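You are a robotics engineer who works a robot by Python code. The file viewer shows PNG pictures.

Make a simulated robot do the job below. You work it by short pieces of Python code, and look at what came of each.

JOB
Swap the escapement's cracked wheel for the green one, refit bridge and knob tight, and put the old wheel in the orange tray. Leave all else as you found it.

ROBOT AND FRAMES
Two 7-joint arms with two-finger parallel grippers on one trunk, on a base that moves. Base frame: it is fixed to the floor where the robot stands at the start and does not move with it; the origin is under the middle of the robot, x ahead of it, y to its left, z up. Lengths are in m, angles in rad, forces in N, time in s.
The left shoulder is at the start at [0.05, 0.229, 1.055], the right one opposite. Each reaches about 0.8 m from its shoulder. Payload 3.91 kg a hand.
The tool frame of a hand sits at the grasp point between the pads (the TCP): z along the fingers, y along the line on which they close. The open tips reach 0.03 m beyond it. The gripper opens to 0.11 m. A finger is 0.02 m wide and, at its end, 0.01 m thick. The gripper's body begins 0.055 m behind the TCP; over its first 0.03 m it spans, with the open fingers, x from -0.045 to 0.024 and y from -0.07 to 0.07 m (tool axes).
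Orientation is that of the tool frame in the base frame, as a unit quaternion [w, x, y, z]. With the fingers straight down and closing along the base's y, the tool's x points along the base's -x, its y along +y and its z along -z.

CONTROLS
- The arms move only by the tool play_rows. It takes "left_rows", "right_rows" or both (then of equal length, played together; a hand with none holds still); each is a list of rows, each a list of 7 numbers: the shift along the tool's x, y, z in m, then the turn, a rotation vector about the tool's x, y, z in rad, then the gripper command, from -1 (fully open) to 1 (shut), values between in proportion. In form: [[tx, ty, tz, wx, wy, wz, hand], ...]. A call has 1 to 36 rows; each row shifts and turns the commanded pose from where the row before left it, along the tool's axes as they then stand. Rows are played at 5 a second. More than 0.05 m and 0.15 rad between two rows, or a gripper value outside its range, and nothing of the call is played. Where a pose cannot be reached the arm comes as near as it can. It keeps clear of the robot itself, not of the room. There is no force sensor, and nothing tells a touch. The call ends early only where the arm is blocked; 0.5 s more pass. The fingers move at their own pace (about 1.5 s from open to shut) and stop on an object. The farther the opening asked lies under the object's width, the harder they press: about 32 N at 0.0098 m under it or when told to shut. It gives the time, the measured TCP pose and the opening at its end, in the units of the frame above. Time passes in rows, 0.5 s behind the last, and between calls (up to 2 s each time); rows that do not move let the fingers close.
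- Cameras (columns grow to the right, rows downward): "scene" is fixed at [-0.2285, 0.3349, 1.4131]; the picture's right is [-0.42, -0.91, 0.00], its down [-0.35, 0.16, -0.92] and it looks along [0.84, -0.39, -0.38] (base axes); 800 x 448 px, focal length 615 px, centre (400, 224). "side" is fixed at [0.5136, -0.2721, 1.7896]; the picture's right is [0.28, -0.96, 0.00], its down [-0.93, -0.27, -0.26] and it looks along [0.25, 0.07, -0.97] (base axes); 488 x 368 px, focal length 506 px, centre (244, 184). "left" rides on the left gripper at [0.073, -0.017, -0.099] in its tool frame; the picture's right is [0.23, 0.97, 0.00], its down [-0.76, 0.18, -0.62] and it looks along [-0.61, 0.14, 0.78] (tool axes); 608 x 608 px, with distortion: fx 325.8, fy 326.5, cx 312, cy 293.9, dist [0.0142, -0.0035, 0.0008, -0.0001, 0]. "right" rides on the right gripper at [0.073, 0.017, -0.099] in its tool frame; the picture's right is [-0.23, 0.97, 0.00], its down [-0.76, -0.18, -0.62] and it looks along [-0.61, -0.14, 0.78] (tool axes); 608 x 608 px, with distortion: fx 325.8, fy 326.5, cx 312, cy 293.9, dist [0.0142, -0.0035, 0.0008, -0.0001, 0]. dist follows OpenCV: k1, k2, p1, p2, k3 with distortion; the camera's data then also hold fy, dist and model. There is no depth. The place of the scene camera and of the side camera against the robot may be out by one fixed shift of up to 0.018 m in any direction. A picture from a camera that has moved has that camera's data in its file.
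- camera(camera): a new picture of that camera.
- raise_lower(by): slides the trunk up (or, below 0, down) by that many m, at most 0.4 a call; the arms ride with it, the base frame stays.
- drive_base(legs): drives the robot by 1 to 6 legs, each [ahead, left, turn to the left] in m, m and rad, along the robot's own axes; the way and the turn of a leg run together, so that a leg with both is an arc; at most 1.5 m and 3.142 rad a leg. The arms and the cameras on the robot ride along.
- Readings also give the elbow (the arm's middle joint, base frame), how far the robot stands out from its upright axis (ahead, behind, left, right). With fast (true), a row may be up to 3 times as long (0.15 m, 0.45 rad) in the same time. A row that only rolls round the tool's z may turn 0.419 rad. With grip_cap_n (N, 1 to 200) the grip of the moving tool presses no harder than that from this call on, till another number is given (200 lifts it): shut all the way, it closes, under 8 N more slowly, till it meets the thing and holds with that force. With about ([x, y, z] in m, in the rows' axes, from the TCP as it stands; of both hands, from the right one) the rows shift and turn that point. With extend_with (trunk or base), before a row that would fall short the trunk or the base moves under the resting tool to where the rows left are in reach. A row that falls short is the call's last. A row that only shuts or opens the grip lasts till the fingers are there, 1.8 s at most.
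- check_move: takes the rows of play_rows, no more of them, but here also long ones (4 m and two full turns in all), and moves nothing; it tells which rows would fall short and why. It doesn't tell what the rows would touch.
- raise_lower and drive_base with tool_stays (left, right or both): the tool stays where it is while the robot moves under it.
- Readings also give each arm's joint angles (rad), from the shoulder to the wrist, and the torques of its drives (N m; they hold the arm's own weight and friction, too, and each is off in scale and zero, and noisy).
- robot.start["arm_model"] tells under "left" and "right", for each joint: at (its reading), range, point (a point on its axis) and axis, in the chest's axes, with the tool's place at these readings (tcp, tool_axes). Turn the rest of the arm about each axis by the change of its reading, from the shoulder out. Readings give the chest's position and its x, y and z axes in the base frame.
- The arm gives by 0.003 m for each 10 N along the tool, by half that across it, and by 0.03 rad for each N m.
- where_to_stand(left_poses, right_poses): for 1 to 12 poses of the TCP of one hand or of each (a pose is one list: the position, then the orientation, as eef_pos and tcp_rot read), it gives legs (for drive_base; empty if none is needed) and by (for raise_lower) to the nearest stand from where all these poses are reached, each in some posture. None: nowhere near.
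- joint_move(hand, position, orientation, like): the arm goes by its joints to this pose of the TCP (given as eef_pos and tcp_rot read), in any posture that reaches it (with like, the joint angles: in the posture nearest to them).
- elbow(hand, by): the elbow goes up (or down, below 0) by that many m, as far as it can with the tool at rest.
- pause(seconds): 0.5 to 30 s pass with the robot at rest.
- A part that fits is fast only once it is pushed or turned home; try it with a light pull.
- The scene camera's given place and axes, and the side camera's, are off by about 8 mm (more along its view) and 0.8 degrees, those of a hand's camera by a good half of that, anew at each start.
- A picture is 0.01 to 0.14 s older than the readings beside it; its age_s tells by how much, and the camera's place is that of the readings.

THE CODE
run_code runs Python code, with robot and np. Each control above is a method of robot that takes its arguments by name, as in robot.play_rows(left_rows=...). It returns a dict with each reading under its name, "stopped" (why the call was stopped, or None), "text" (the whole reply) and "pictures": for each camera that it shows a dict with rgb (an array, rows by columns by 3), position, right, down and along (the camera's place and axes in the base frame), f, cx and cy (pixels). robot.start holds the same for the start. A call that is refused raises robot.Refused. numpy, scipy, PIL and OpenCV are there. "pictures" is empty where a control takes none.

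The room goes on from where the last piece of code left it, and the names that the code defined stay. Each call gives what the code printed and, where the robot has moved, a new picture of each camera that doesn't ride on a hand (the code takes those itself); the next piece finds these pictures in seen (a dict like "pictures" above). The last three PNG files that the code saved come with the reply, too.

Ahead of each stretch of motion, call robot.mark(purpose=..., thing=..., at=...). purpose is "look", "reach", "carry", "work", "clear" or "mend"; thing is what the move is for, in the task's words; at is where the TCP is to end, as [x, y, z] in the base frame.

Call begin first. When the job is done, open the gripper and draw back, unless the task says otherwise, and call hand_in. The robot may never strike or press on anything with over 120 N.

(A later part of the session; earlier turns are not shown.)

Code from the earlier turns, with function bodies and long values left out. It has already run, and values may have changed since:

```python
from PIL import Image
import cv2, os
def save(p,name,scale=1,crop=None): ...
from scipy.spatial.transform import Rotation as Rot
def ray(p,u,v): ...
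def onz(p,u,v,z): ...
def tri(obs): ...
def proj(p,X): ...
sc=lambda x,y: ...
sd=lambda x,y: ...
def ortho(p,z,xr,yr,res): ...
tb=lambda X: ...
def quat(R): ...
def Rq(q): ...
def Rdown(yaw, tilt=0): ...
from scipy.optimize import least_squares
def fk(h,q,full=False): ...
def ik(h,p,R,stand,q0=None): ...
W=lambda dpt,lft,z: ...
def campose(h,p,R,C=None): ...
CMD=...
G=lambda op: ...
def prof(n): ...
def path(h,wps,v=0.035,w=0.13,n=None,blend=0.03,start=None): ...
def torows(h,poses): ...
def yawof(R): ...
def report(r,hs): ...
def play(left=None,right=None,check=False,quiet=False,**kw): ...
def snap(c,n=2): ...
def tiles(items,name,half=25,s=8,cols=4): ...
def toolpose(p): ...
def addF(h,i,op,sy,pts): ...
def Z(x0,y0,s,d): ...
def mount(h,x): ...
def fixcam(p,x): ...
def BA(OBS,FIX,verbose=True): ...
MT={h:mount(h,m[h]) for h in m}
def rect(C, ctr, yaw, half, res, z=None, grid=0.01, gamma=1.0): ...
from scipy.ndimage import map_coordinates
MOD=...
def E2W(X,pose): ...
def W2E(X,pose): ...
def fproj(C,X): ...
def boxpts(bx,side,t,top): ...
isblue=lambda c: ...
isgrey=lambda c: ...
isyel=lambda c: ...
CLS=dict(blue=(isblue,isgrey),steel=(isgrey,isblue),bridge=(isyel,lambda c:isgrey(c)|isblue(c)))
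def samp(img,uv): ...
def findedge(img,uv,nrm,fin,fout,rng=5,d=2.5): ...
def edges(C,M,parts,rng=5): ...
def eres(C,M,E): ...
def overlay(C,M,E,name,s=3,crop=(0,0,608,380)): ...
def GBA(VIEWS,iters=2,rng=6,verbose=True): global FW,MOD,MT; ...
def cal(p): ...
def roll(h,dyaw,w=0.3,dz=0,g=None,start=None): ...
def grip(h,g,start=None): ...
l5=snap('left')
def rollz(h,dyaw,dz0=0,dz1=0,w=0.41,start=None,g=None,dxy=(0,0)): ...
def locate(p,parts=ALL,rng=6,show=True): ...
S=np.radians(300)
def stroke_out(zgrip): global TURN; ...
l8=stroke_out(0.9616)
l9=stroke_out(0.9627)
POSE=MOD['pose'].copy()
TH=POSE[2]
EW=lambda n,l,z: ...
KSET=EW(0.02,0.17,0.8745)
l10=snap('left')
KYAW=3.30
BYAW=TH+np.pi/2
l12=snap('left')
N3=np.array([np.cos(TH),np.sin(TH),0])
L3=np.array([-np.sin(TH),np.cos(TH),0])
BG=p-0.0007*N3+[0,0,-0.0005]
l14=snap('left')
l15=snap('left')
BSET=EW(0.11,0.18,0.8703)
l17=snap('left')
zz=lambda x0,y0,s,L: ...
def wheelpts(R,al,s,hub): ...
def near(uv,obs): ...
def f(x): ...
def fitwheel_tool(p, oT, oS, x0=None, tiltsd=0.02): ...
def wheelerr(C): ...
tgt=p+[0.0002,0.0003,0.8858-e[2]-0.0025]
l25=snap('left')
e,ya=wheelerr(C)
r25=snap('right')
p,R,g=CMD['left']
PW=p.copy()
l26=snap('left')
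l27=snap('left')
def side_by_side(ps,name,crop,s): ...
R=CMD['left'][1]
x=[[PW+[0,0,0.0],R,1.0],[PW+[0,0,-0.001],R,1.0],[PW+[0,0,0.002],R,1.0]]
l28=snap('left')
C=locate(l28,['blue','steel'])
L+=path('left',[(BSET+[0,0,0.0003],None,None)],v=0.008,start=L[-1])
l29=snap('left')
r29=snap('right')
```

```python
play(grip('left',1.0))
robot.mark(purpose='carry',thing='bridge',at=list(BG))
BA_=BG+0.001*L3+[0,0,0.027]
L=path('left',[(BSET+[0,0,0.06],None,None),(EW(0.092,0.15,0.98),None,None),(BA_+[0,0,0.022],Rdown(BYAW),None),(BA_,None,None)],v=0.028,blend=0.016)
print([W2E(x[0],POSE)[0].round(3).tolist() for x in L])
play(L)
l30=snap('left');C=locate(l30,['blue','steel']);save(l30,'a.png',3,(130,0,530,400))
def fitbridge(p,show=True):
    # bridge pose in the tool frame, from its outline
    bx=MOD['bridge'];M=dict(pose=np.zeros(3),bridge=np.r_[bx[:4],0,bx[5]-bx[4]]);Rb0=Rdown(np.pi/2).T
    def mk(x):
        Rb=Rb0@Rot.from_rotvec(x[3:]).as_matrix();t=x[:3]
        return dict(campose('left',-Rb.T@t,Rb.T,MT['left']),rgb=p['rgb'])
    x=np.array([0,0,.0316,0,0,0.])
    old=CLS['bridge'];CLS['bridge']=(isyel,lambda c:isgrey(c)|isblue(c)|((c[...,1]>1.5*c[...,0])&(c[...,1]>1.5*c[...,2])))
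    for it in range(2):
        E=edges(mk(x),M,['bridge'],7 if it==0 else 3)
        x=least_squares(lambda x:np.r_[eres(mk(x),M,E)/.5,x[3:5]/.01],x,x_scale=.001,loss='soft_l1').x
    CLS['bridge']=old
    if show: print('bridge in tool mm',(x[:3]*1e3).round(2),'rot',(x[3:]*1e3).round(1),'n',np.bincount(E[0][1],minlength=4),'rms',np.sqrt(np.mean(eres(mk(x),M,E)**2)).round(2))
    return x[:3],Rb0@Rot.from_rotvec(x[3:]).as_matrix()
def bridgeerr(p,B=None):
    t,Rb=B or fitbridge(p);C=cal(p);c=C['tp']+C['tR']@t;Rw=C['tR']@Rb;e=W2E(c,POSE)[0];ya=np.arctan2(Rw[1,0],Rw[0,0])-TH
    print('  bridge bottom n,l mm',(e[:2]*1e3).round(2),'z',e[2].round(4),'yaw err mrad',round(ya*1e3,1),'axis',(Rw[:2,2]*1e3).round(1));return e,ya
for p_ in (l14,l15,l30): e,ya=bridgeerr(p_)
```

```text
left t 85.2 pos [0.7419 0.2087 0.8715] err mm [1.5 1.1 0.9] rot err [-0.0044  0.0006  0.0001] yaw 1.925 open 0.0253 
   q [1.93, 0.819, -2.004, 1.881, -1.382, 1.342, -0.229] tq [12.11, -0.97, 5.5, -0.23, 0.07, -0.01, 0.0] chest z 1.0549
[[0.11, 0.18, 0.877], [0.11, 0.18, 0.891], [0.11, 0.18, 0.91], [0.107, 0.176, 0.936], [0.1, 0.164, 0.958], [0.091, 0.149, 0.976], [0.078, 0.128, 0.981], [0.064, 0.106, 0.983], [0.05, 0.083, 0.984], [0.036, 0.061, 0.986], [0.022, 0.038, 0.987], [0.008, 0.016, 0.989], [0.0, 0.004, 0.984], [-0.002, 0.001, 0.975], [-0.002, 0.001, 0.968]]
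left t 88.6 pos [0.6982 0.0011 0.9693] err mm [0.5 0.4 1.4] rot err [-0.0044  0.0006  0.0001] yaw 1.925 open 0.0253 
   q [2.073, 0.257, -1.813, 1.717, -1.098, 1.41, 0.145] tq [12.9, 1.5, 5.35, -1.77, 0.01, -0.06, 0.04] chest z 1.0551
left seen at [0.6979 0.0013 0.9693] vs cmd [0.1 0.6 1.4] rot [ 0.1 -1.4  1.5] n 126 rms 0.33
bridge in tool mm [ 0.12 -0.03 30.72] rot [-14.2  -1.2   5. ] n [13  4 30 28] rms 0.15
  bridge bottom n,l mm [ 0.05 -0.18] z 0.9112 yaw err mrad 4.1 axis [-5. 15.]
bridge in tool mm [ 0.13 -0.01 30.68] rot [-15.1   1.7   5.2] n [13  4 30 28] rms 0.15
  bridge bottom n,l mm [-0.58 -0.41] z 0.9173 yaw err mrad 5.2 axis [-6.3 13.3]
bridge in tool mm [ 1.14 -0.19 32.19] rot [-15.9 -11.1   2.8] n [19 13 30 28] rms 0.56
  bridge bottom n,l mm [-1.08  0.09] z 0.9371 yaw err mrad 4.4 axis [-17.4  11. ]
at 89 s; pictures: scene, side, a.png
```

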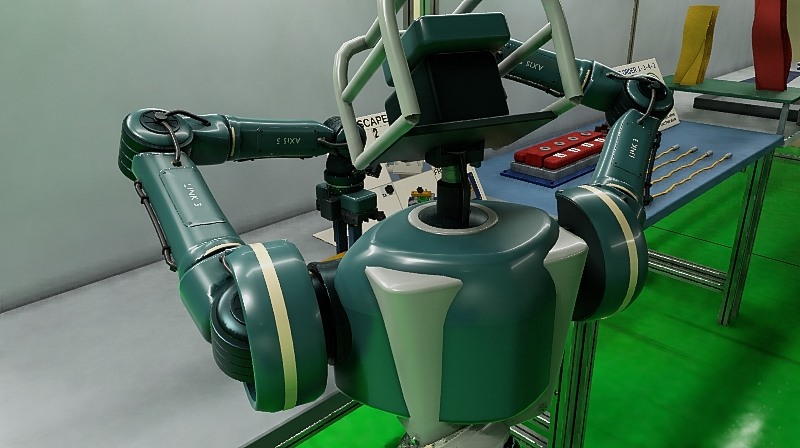

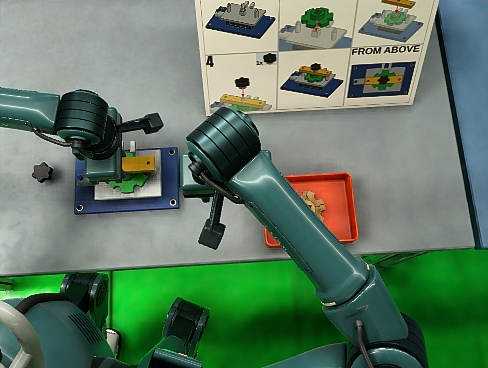

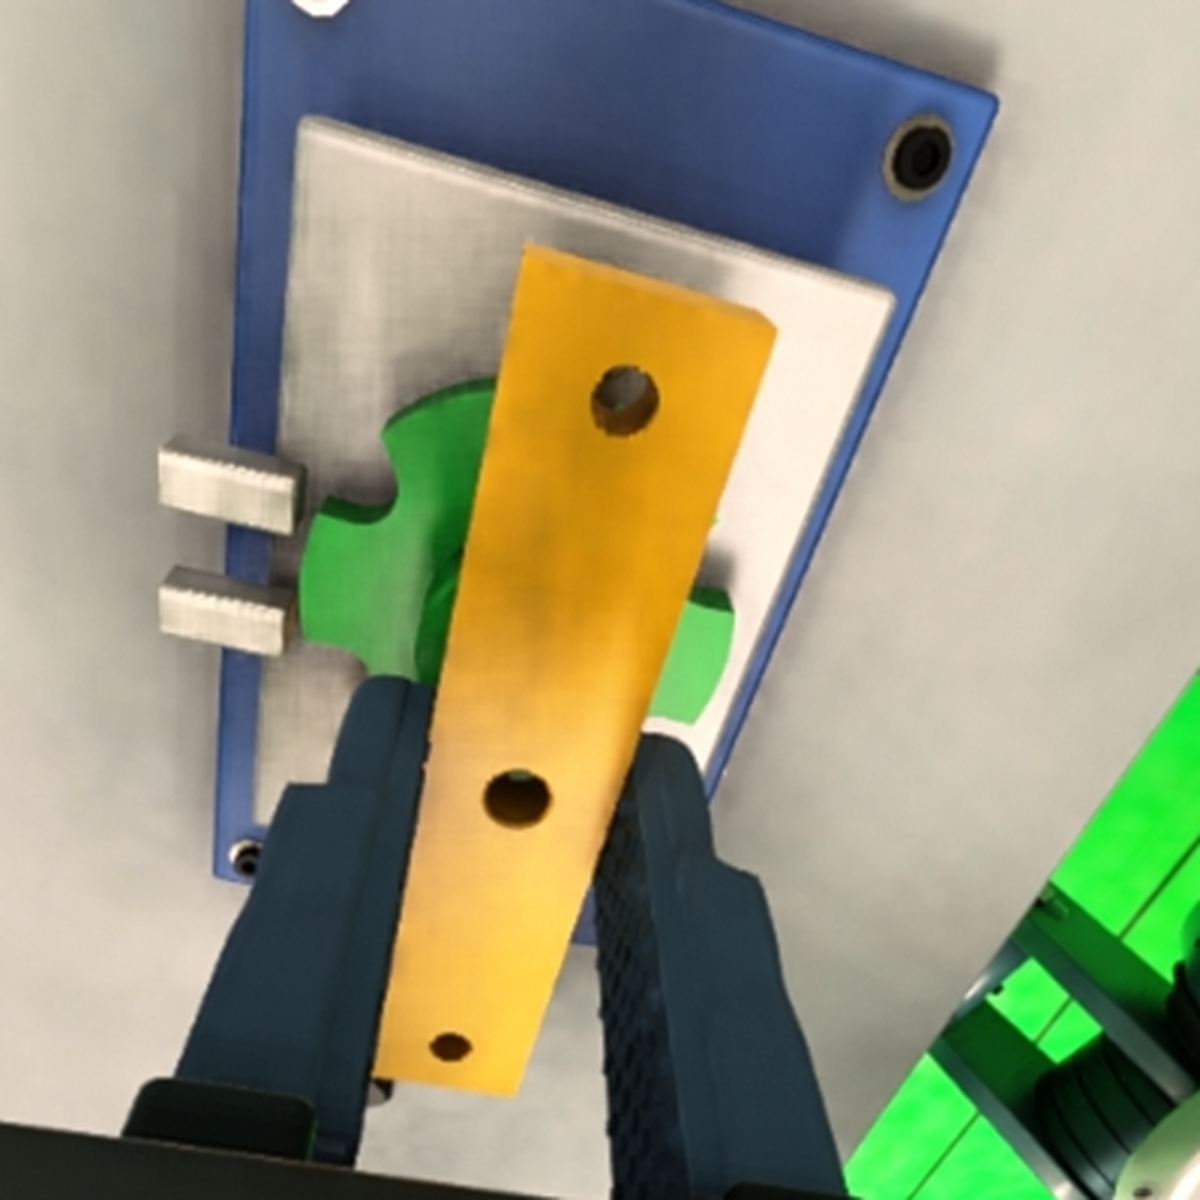

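```python
BH=fitbridge(l30,False);REF=np.array([0.00005,-0.00018])
p,R,g=CMD['left'];tgt=p-(e[0]-REF[0])*N3-(e[1]-REF[1])*L3+[0,0,0.9305-e[2]]
play(path('left',[(tgt,None,None)],v=0.004))
l31=snap('left');locate(l31,['blue','steel']);e,ya=bridgeerr(l31,BH);save(l31,'a.png',3,(130,0,530,400))
```

```text
left t 89.3 pos [0.6996 0.0023 0.963 ] err mm [0.7 1.4 1.7] rot err [-0.0049  0.0034  0.0001] yaw 1.925 open 0.0253 
   q [2.063, 0.257, -1.82, 1.717, -1.108, 1.401, 0.143] tq [12.87, 2.35, 4.56, -1.68, -0.09, -0.03, 0.07] chest z 1.0552
left seen at [0.6994 0.0016 0.9634] vs cmd [0.5 0.8 2.1] rot [ 0.  -1.1  1.1] n 127 rms 0.33
  bridge bottom n,l mm [ 0.39 -0.13] z 0.9312 yaw err mrad 4.0 axis [-17.  11.]
at 89 s; pictures: scene, side, a.png
```

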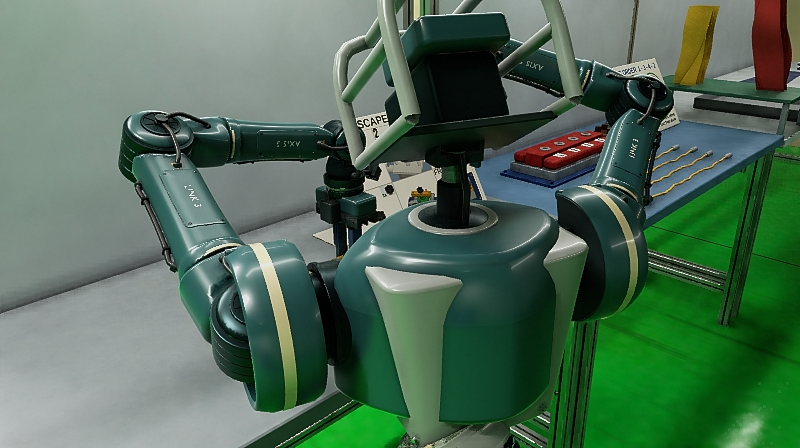

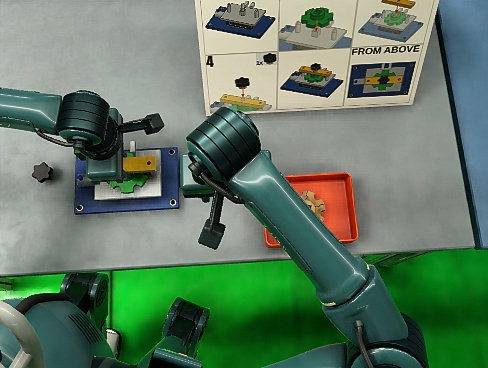

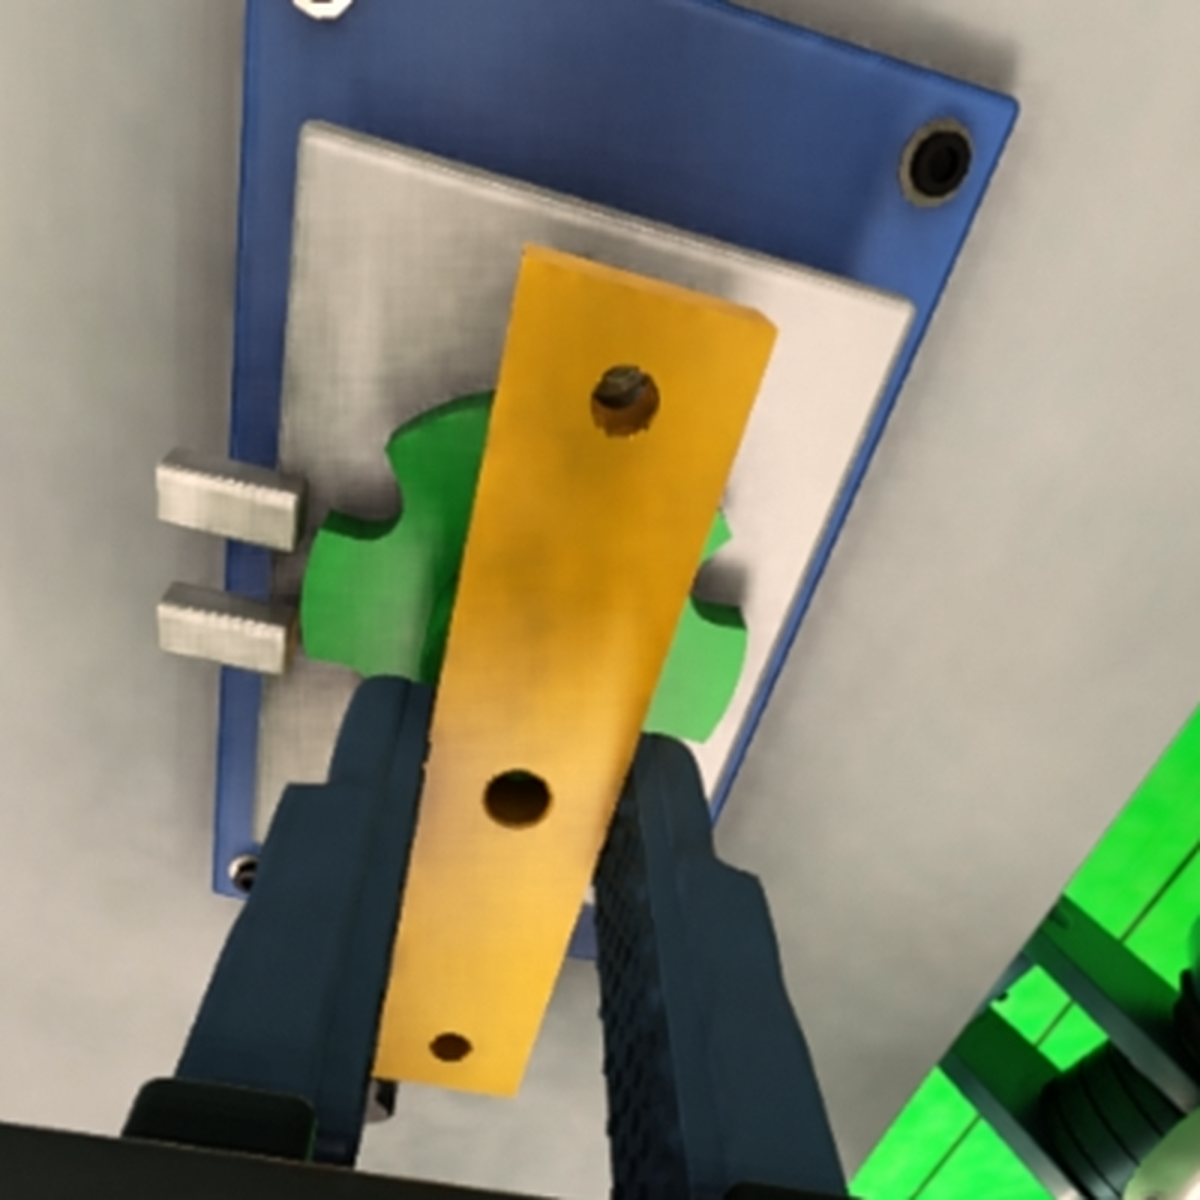

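```python
p,R,g=CMD['left'];tgt=p-0.0003*N3+[0,0,0.9205-e[2]]
robot.mark(purpose='work',thing='bridge',at=list(tgt+[0,0,-.011]))
play(path('left',[(tgt,None,None)],v=0.004))
l32=snap('left');C=locate(l32,['blue','steel']);e,ya=bridgeerr(l32,BH)
lag=C['tp'][2]-CMD['left'][0][2];print('lag',lag)
if lag<0.003 and abs(e[0])<0.001 and abs(e[1])<0.001:
    p,R,g=CMD['left'];play(path('left',[(p+[0,0,0.9112-e[2]-0.003],None,None)],v=0.004))
    l33=snap('left');C=locate(l33,['blue','steel']);e,ya=bridgeerr(l33,BH);bridgeerr(l33);side_by_side([l14,l32,l33],'a.png',(230,70,410,400),3)
else: save(l32,'a.png',3,(130,0,530,400))
```

```text
left t 90.5 pos [0.7005 0.0013 0.9502] err mm [ 1.9  0.5 -0.4] rot err [-0.0044  0.0006  0.0001] yaw 1.925 open 0.0253 
   q [2.047, 0.255, -1.833, 1.73, -1.127, 1.381, 0.154] tq [12.46, 1.65, 4.56, -1.95, -0.15, -0.07, 0.02] chest z 1.0551
left seen at [0.6994 0.0016 0.952 ] vs cmd [0.8 0.8 1.4] rot [-0.8 -1.8  1.2] n 123 rms 0.29
  bridge bottom n,l mm [ 0.41 -0.25] z 0.9199 yaw err mrad 4.1 axis [-17.7  11.8]
lag 0.0014415893877404162
left t 91.3 pos [0.6995 0.0019 0.944 ] err mm [0.9 1.1 5.1] rot err [-0.0033  0.0023  0.0018] yaw 1.926 open 0.0253 
   q [2.033, 0.253, -1.843, 1.737, -1.143, 1.367, 0.161] tq [9.37, 0.73, 2.92, -1.49, -0.07, -0.09, -0.06] chest z 1.0553
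left seen at [0.6992 0.0017 0.9437] vs cmd [0.6 0.9 4.8] rot [-1.9 -0.7  1.7] n 102 rms 0.25
  bridge bottom n,l mm [ 0.26 -0.13] z 0.9115 yaw err mrad 4.6 axis [-16.6  12.9]
bridge in tool mm [ 1.22 -0.15 31.83] rot [-22.2  -5.    4. ] n [19 13 29 27] rms 0.26
  bridge bottom n,l mm [ 0.23 -0.21] z 0.9119 yaw err mrad 5.8 axis [-13.2  21. ]
at 91 s; pictures: scene, side, a.png
```

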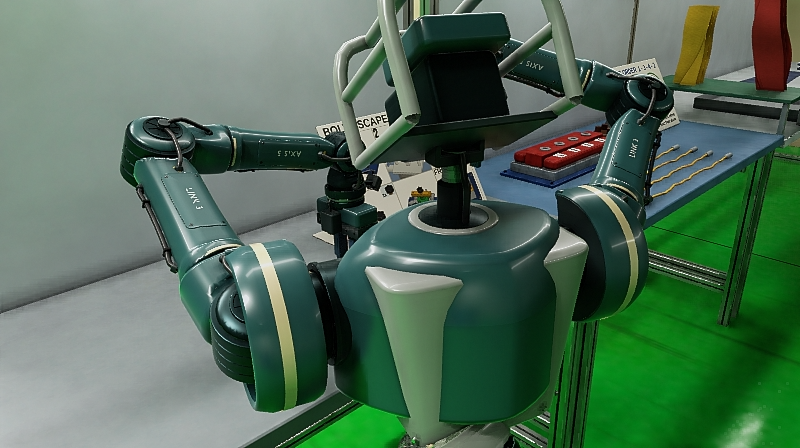

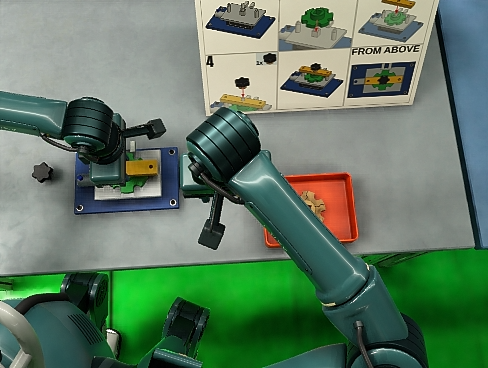

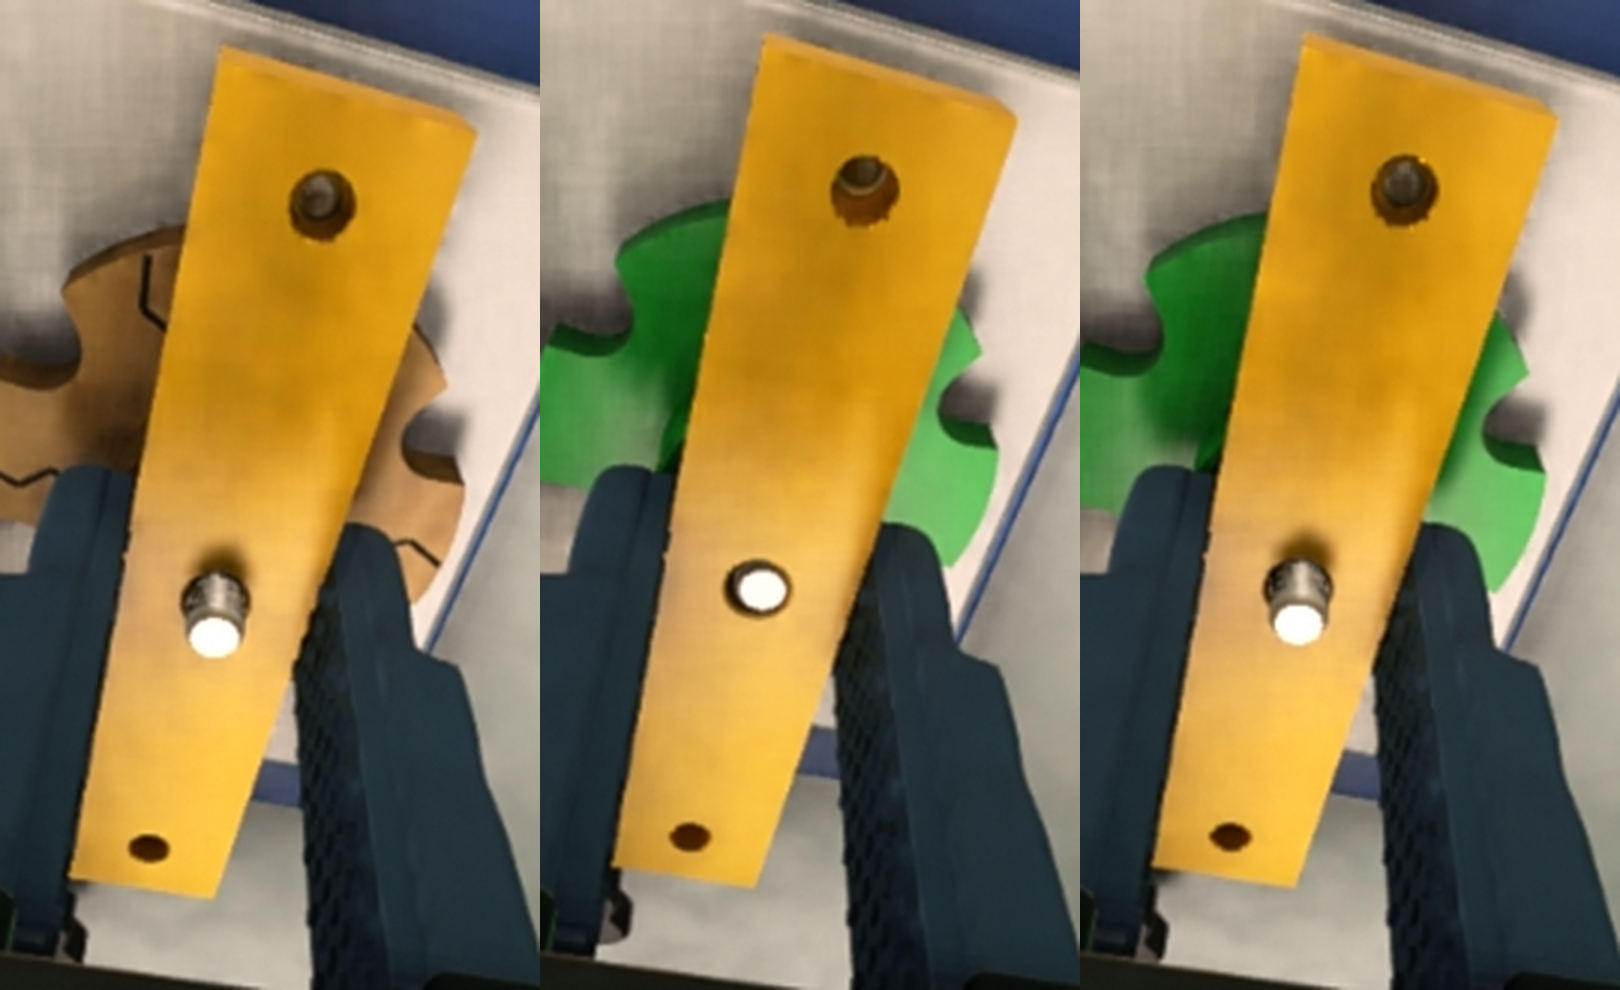

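```python
p,R,g=CMD['left'];PB=p+[0,0,0.0025]
robot.mark(purpose='clear',thing='bridge',at=list(PB+[0,0,.05]))
x=[[PB,R,1.0]];x+=grip('left',G(0.048),start=x[-1]);play(x,quiet=True)
l34=snap('left');locate(l34)
robot.mark(purpose='reach',thing='knob',at=list(KSET))
L=path('left',[(PB+[0,0,0.035],None,None),(EW(0.003,0.03,0.992),Rdown(2.1),None),(EW(0.018,0.15,0.985),Rdown(2.95),G(0.052)),(KSET+[0,0,0.05],Rdown(KYAW),None),(KSET+[0,0,0.012],None,None)],v=0.028,w=0.135,blend=0.016)
L+=path('left',[(KSET,None,None)],v=0.008,start=L[-1])
print([W2E(x[0],POSE)[0].round(3).tolist() for x in L])
play(L)
l35=snap('left');r35=snap('right');side_by_side([l12,l35],'a.png',(220,190,400,340),4);save(r35,'r.png',6,(385,80,608,270))
```

```text
left seen at [0.7001 0.0015 0.9419] vs cmd [1.5 0.8 0.5] rot [-0.6  1.2  1.9] n 149 rms 0.31
[[-0.001, 0.0, 0.948], [-0.001, 0.001, 0.962], [0.0, 0.007, 0.978], [0.003, 0.028, 0.989], [0.005, 0.047, 0.991], [0.007, 0.066, 0.99], [0.01, 0.085, 0.989], [0.012, 0.103, 0.988], [0.015, 0.122, 0.987], [0.017, 0.141, 0.985], [0.018, 0.154, 0.973], [0.019, 0.161, 0.95], [0.02, 0.168, 0.927], [0.02, 0.17, 0.907], [0.02, 0.17, 0.893], [0.02, 0.17, 0.887], [0.02, 0.17, 0.881], [0.02, 0.17, 0.874]]
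left t 96.1 pos [0.6617 0.1662 0.8772] err mm [ 2.3 -0.8  2.7] rot err [-0.0023  0.0038 -0.0023] yaw -2.985 open 0.0513 
   q [2.154, 0.738, -2.201, 2.18, -1.319, 1.168, 1.408] tq [10.37, -0.69, 4.09, -0.82, -0.05, -0.05, 0.02] chest z 1.0554
at 96 s; pictures: scene, side, a.png, r.png
```

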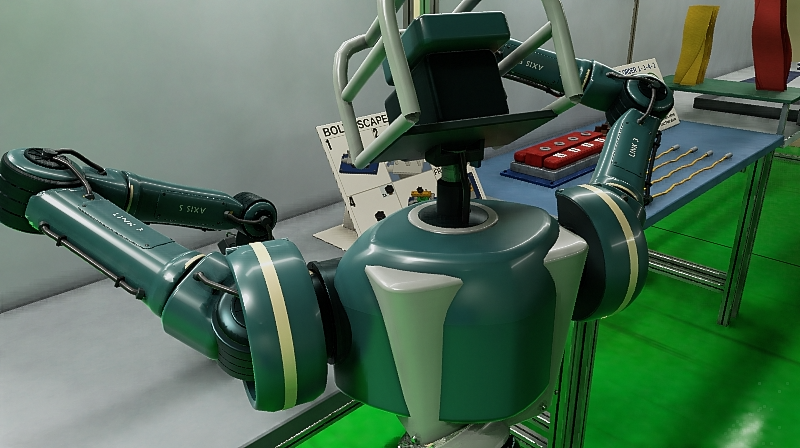

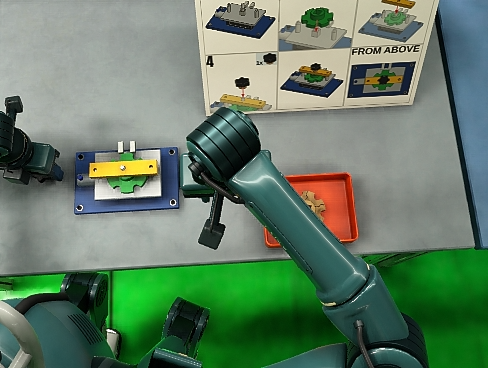

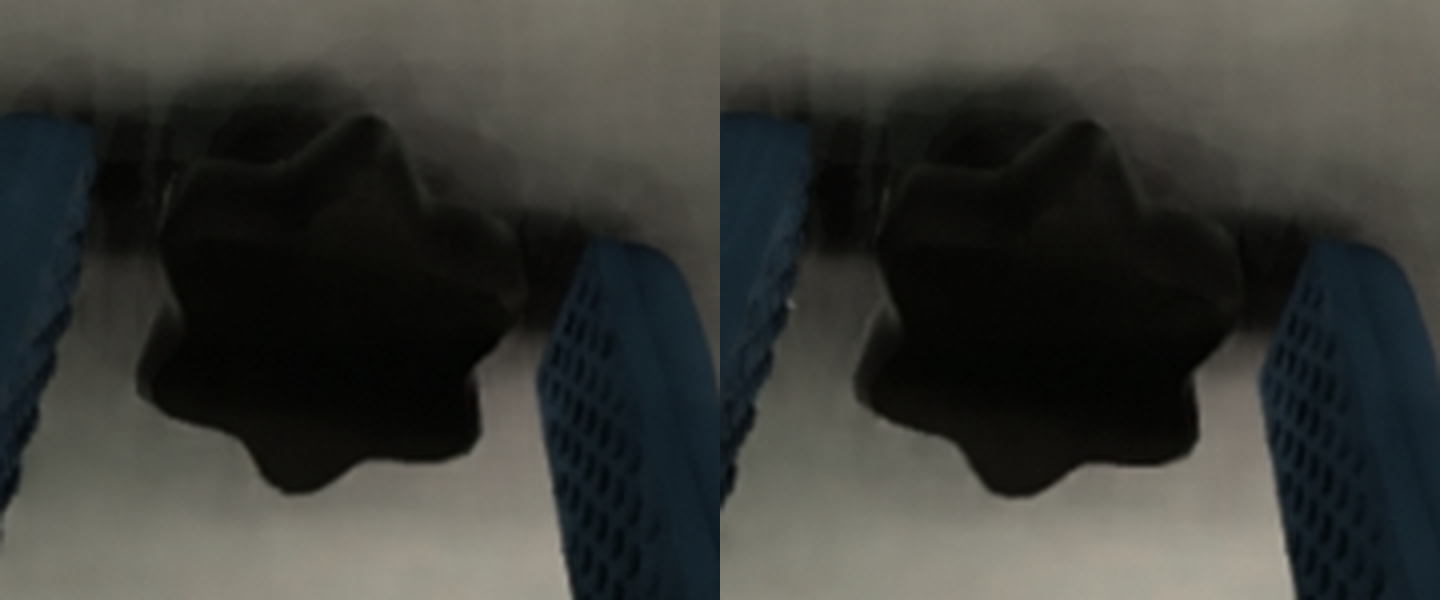

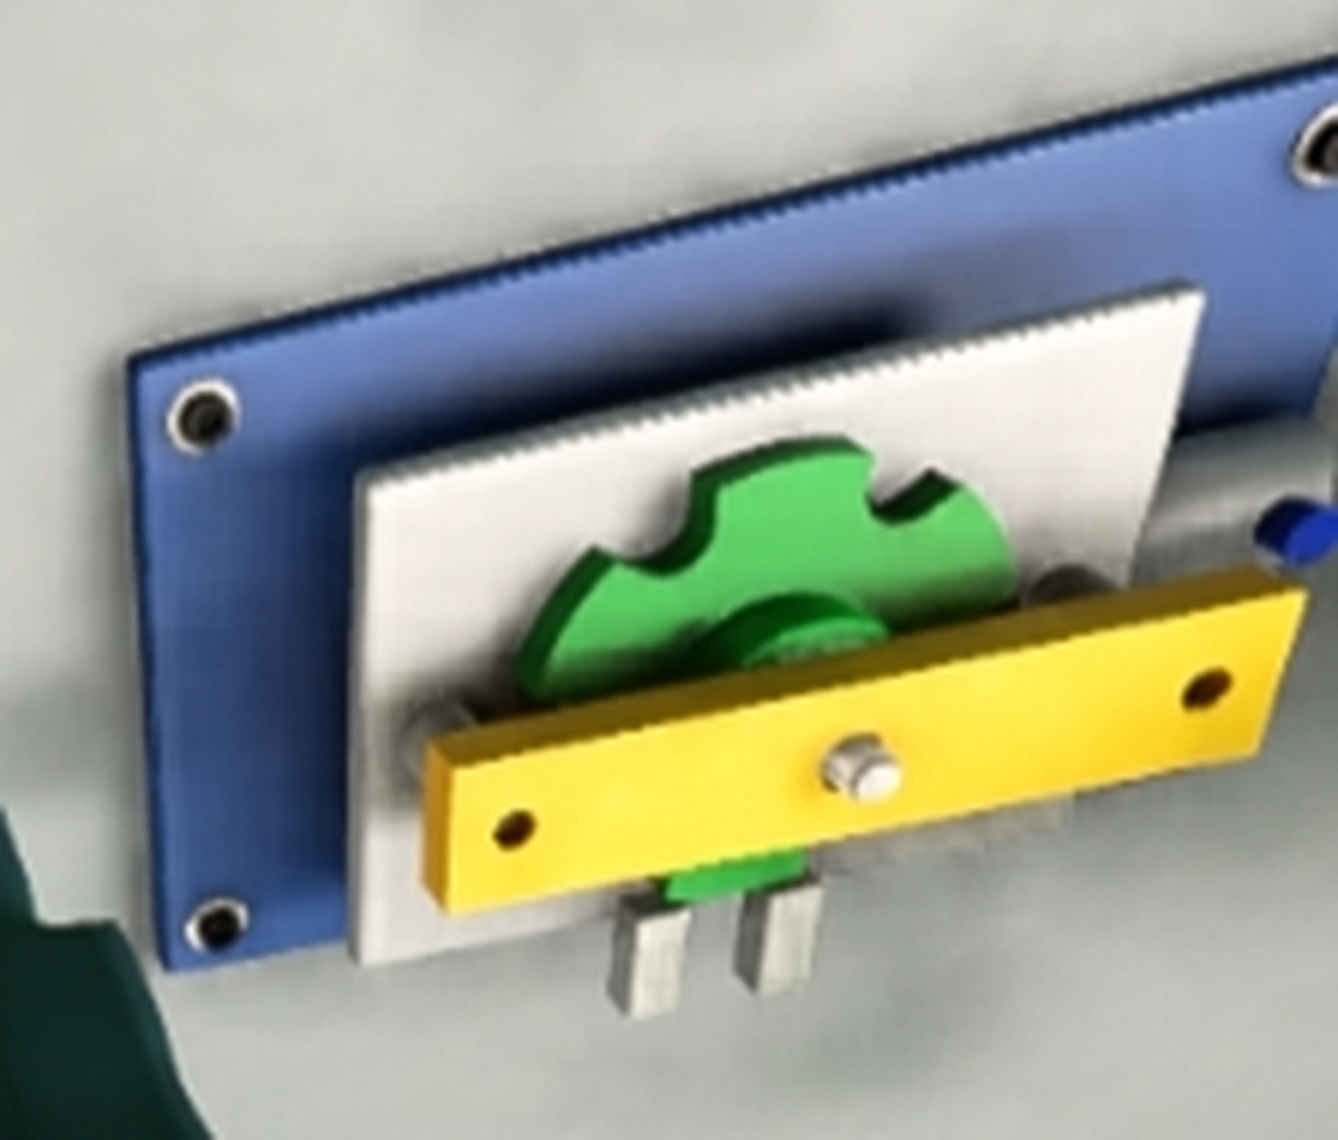

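```python
play(grip('left',1.0))
KA=np.array([0.6990,-0.0001,0.9715]);KY=4.53
robot.mark(purpose='carry',thing='knob',at=list(KA))
L=path('left',[(KSET+[0,0,0.05],Rdown(3.4),None),(EW(0.017,0.145,0.99),Rdown(3.75),None),(KA+[0,0,0.028],Rdown(KY),None),(KA,None,None)],v=0.028,w=0.135,blend=0.016)
print([W2E(x[0],POSE)[0].round(3).tolist() for x in L])
play(L)
l36=snap('left',3);C=locate(l36);side_by_side([l9,l36],'a.png',(220,190,400,340),4)
def knobshift(p,ref):
    # shift in px of the knob's outline against a reference picture, from its far and near lobes
    out=[]
    for x0,y0,x1,y1 in [(278,298,318,320),(298,212,328,232)]:
        g=lambda q:cv2.GaussianBlur(np.clip(q['rgb'][...,0].astype(np.float32),0,130),(0,0),.7)
        A=g(ref)[y0:y1,x0:x1];B=g(p);best=[]
        yy,xx=np.mgrid[y0:y1,x0:x1]
        s=least_squares(lambda d:(map_coordinates(B,[yy+d[1],xx+d[0]],order=3)*d[2]+d[3]-A).ravel(),[0,0,1,0],diff_step=None);out.append(s.x[:2].round(2))
    return out
print(knobshift(l36,l9),knobshift(l8,l9),knobshift(l5,l9),knobshift(l10,l9))
```

```text
left t 96.8 pos [0.6616 0.1662 0.877 ] err mm [ 2.2 -0.8  2.5] rot err [-0.0025  0.0058 -0.0023] yaw -2.985 open 0.0332 
   q [2.154, 0.738, -2.201, 2.18, -1.319, 1.168, 1.41] tq [10.39, -1.07, 4.27, -1.24, 0.04, 0.04, -0.05] chest z 1.0554
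[[0.02, 0.17, 0.881], [0.02, 0.17, 0.894], [0.02, 0.17, 0.913], [0.019, 0.165, 0.938], [0.018, 0.156, 0.962], [0.017, 0.146, 0.983], [0.015, 0.126, 0.991], [0.012, 0.103, 0.993], [0.009, 0.08, 0.994], [0.006, 0.056, 0.996], [0.003, 0.033, 0.997], [0.001, 0.01, 0.998], [-0.001, 0.001, 0.99], [-0.001, -0.0, 0.978], [-0.001, -0.0, 0.972]]
left t 100.2 pos [ 0.7003 -0.      0.9726] err mm [1.3 0.1 1.1] rot err [-0.0028  0.0003 -0.0046] yaw -1.758 open 0.0332 
   q [2.325, 0.157, -2.096, 1.709, -0.826, 1.196, 2.585] tq [11.76, 3.57, 3.74, -3.03, 0.05, 0.12, -0.12] chest z 1.0552
left seen at [0.6995 0.0009 0.972 ] vs cmd [0.5 1.  0.5] rot [-5.1 -2.5 -1. ] n 134 rms 0.23
[array([0.01, 0.79]), array([ 0., -0.])] [array([0.11, 0.14]), array([ 0.01, -0.11])] [array([0., 0.]), array([0.11, 0.05])] [array([0.02, 0.15]), array([ 0., -0.])]
at 100 s; pictures: scene, side, a.png
```

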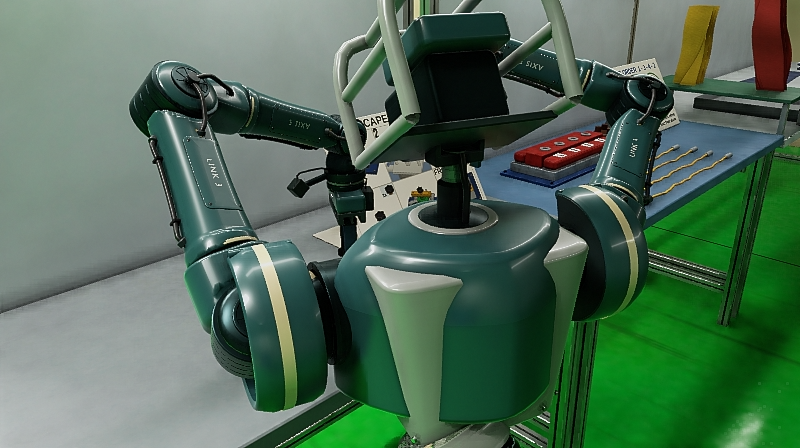

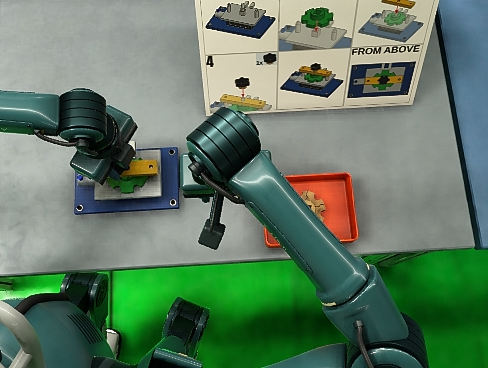

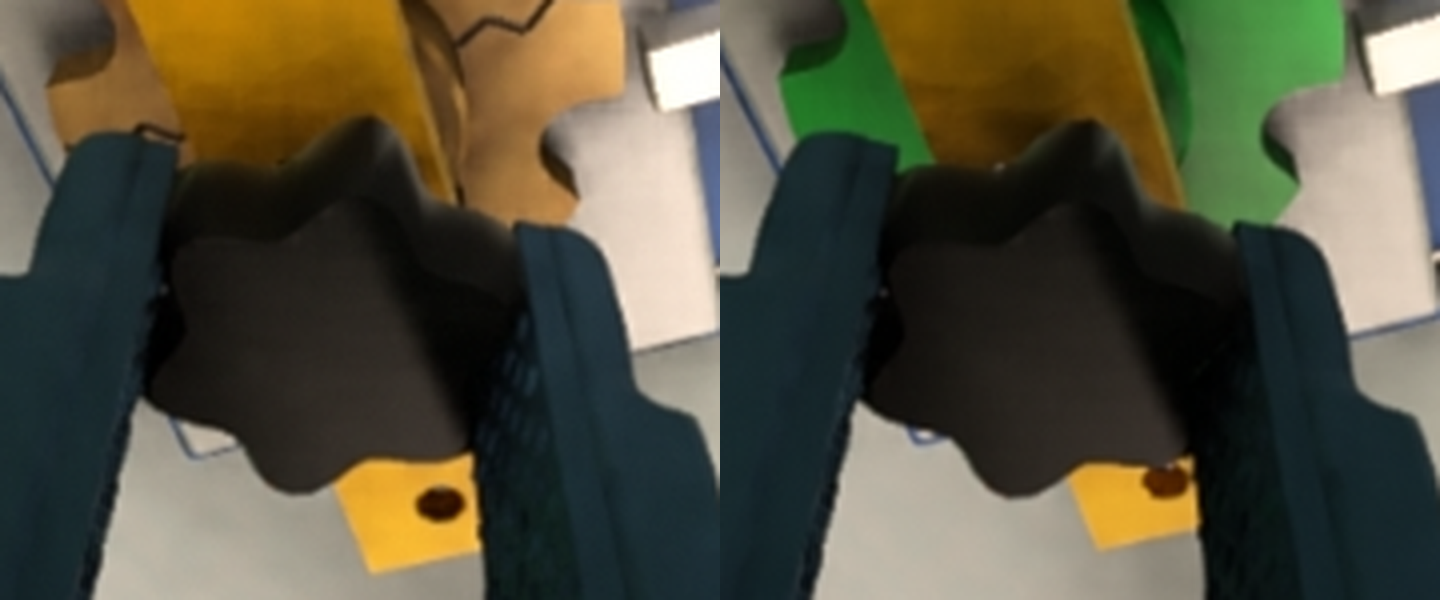

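```python
robot.mark(purpose='work',thing='knob',at=[0.6990,-0.0001,0.956])
p,R,g=CMD['left']
play(path('left',[([p[0],p[1],0.9605],None,None)],v=0.004))
l37=snap('left');C=locate(l37)
play(rollz('left',-S,dz0=0,dz1=-0.0005,w=0.3))
l38=snap('left');C=locate(l38);save(l38,'a.png',2,(0,0,608,400));print(knobshift(l37,l36))
```

```text
left t 101.2 pos [ 0.7003 -0.001   0.9635] err mm [ 1.3 -0.9  3. ] rot err [-0.0044 -0.001  -0.0046] yaw -1.758 open 0.0333 
   q [2.313, 0.154, -2.105, 1.717, -0.838, 1.175, 2.592] tq [8.88, 0.87, 1.97, -2.58, 0.01, -0.12, 0.02] chest z 1.0554
left seen at [0.6994 0.0007 0.964 ] vs cmd [0.4 0.8 3.5] rot [-5.  -4.2 -2.4] n 120 rms 0.22
left t 105.4 pos [ 0.6995 -0.0001  0.9635] err mm [0.5 0.  3.5] rot err [ 0.0024 -0.0051  0.0037] yaw -0.702 open 0.0333 
   q [1.792, 0.276, -1.51, 1.716, -1.344, 1.66, -2.386] tq [11.3, 0.26, 4.77, -1.13, -0.3, -0.34, -0.05] chest z 1.0541
left seen at [ 0.6993 -0.0002  0.9626] vs cmd [ 0.3 -0.1  2.6] rot [ 6.8 -5.6  5.4] n 139 rms 0.34
[array([0., 0.]), array([-0.04,  0.25])]
at 105 s; pictures: scene, side, a.png
```

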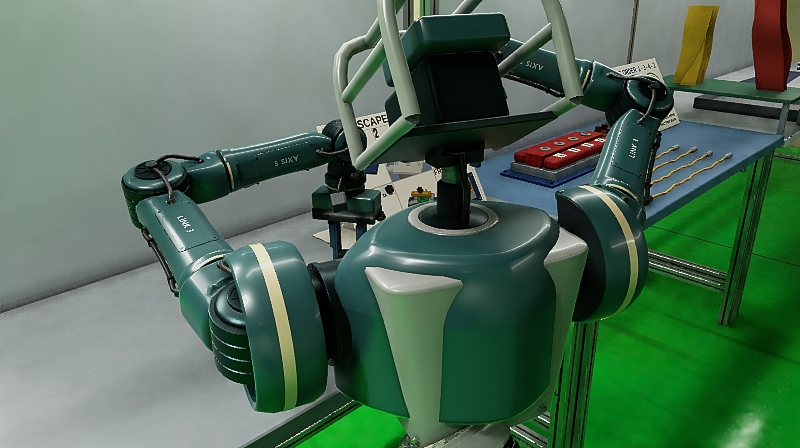

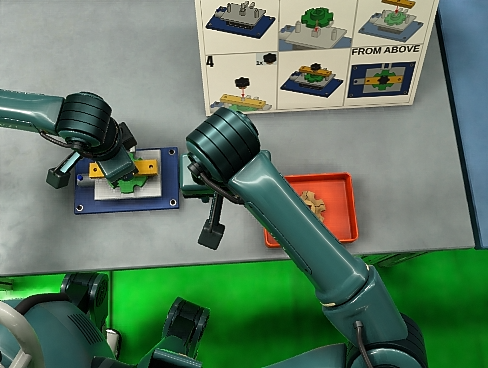

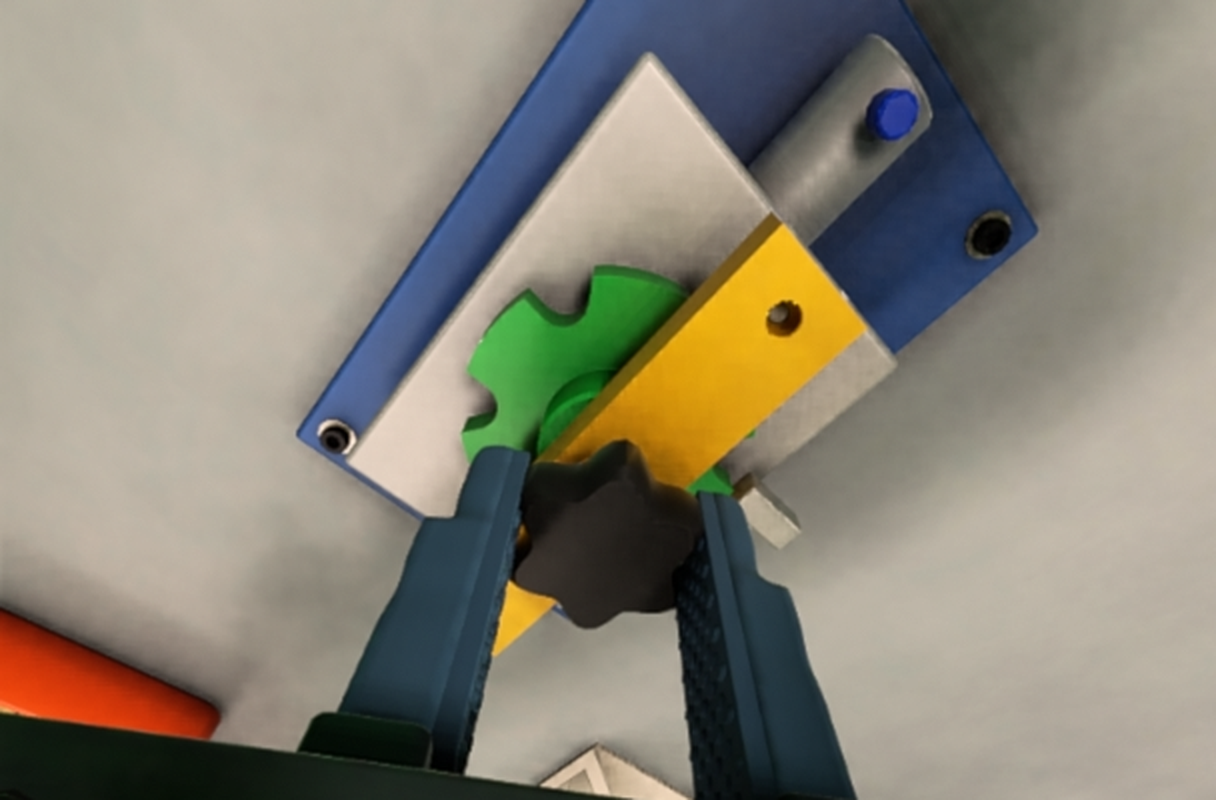

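```python
p,R,g=CMD['left']
play([[np.array([p[0],p[1],0.9622]),R,g],[np.array([p[0],p[1],0.9642]),R,g]])
l39=snap('left');C=locate(l39)
```

```text
left t 106.1 pos [ 0.6995 -0.0001  0.9635] err mm [ 0.5  0.  -0.7] rot err [ 0.0005 -0.0044  0.0011] yaw -0.705 open 0.0333 
   q [1.792, 0.276, -1.508, 1.717, -1.342, 1.66, -2.388] tq [14.74, 1.09, 6.97, -1.74, -0.4, -0.35, -0.07] chest z 1.0541
left seen at [ 0.6993 -0.0001  0.9626] vs cmd [ 0.3 -0.  -1.6] rot [ 6.9 -4.3  2.2] n 142 rms 0.3
at 106 s; pictures: scene, side
```

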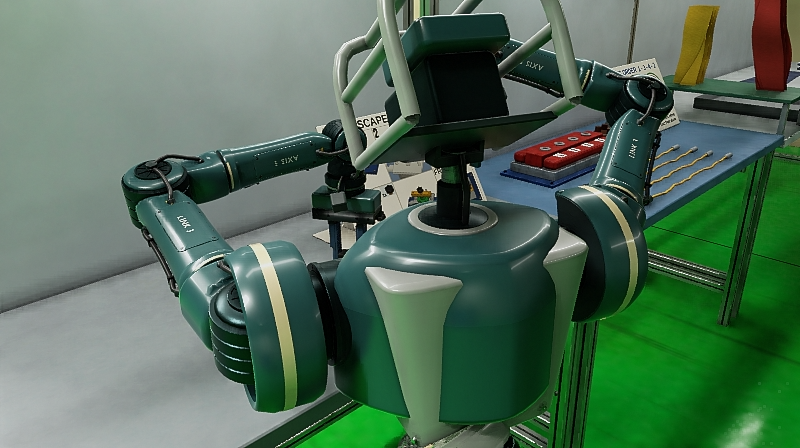

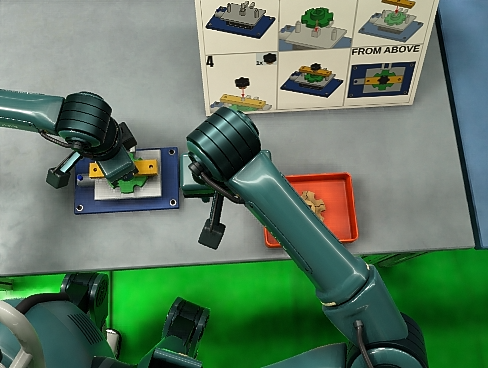

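```python
TIN=S
def stroke_in(zgrip,ang=S):
    global TIN
    p,R,g=CMD['left']
    o=grip('left',G(0.048));bk=rollz('left',S,dz0=zgrip-p[2],start=o[-1]);cl=grip('left',1.0,start=bk[-1]);fw=rollz('left',-ang,dz0=-0.0008,dz1=-0.0005,start=cl[-1])
    r=play(o+bk+cl+fw);TIN+=ang
    q=snap('left');print('turns in',TIN/2/np.pi);locate(q);return q,r
l40,r=stroke_in(0.9617)
if not r['stopped'] and abs(r['left_joint torques'][6])<0.25: l41,r=stroke_in(0.9605);save(l41,'a.png',2,(0,0,608,400))
```

```text
left t 113.9 pos [ 0.6993 -0.0006  0.961 ] err mm [ 0.3 -0.5  0.6] rot err [ 0.0005 -0.0044 -0.0027] yaw -0.709 open 0.0333 
   q [1.784, 0.276, -1.508, 1.719, -1.351, 1.66, -2.389] tq [13.31, 1.62, 6.0, -1.4, -0.49, -0.17, -0.1] chest z 1.056
turns in 1.6666666666666667
left seen at [0.699  0.0001 0.9608] vs cmd [0.  0.2 0.4] rot [ 8.5 -2.9  0.5] n 140 rms 0.31
left t 122.1 pos [0.7005 0.001  0.9599] err mm [1.5 1.1 0.7] rot err [ 0.0005 -0.0044 -0.0027] yaw -0.709 open 0.0333 
   q [1.782, 0.276, -1.508, 1.721, -1.353, 1.658, -2.389] tq [12.91, 1.59, 5.7, -1.13, -0.62, -0.04, -0.15] chest z 1.0557
turns in 2.5
left seen at [0.699  0.0001 0.9596] vs cmd [-0.   0.2  0.4] rot [ 7.8 -2.7 -0.5] n 139 rms 0.33
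at 122 s; pictures: scene, side, a.png
```

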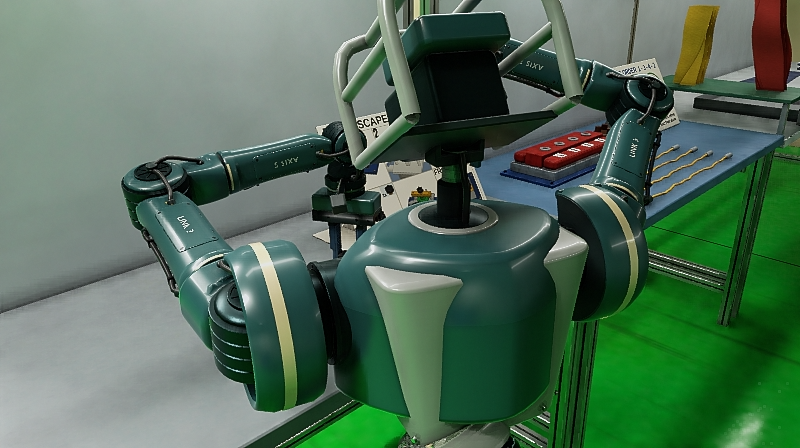

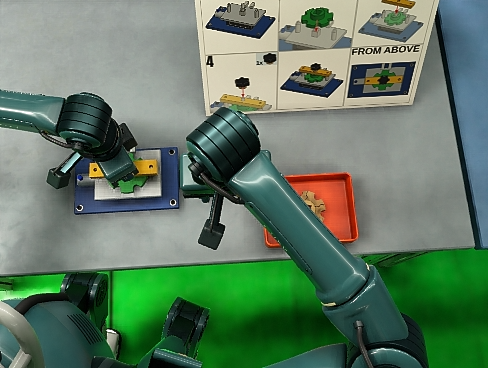

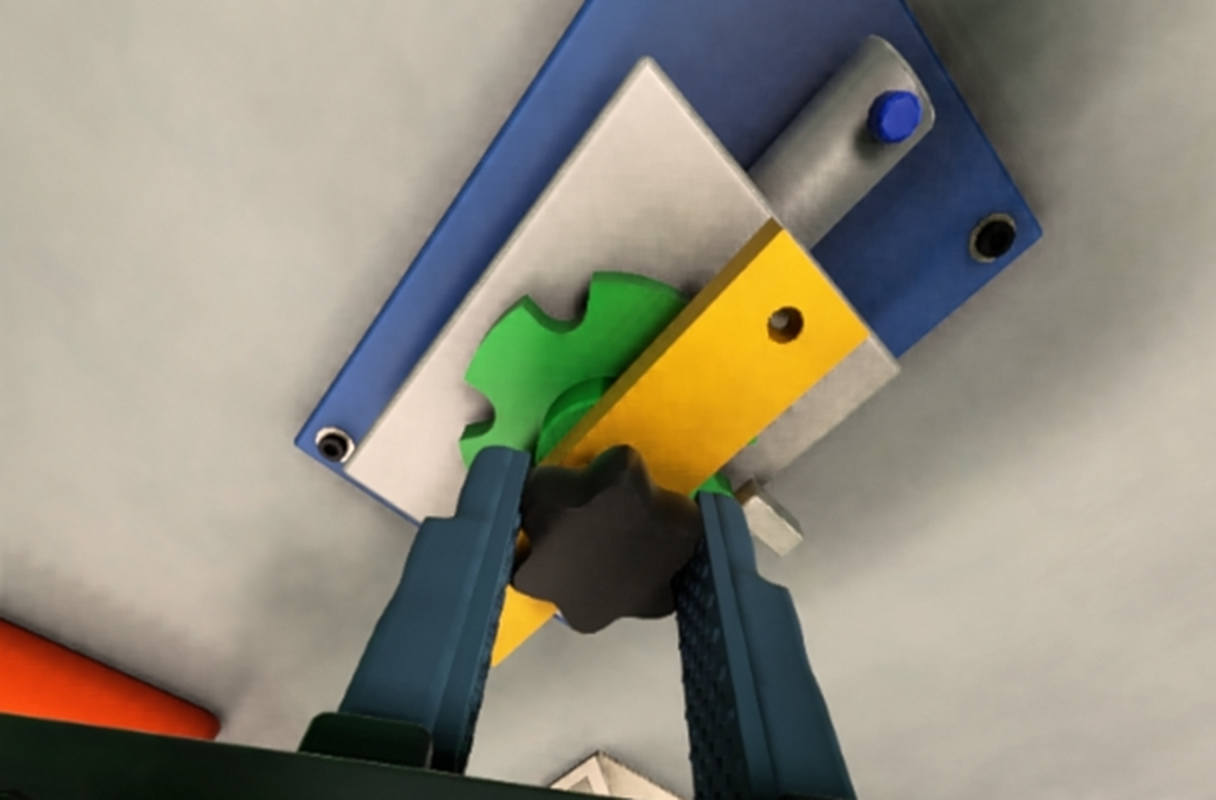

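```python
p,R,g=CMD['left']
o=grip('left',G(0.048));bk=rollz('left',S,dz0=0.9598-p[2],start=o[-1],dxy=(0.0001,0.0002));cl=grip('left',1.0,start=bk[-1]);fw=rollz('left',-S,dz0=-0.0008,dz1=-0.0004,start=cl[-1])
r=play(o+bk+cl+fw);TIN+=S
l42=snap('left');C=locate(l42);save(l42,'a.png',2,(0,0,608,400));print(TIN/2/np.pi,knobshift(l42,l38),knobshift(l41,l38),knobshift(l40,l38))
```

```text
left t 130.0 pos [0.7004 0.0011 0.9597] err mm [1.3 1.  1.1] rot err [-0.0014 -0.0038 -0.0027] yaw -0.709 open 0.0333 
   q [1.772, 0.276, -1.501, 1.723, -1.361, 1.663, -2.386] tq [12.79, 1.92, 6.08, -0.81, -0.42, -0.07, -0.05] chest z 1.0565
left seen at [0.6989 0.0002 0.9594] vs cmd [-0.2  0.1  0.8] rot [ 8.1 -3.4  1.2] n 138 rms 0.31
3.3333333333333335 [array([-0.  ,  0.87]), array([0.01, 1.63])] [array([-0.13,  2.36]), array([-0.02,  2.31])] [array([-0.06,  2.01]), array([-0.33,  1.91])]
at 130 s; pictures: scene, side, a.png
```

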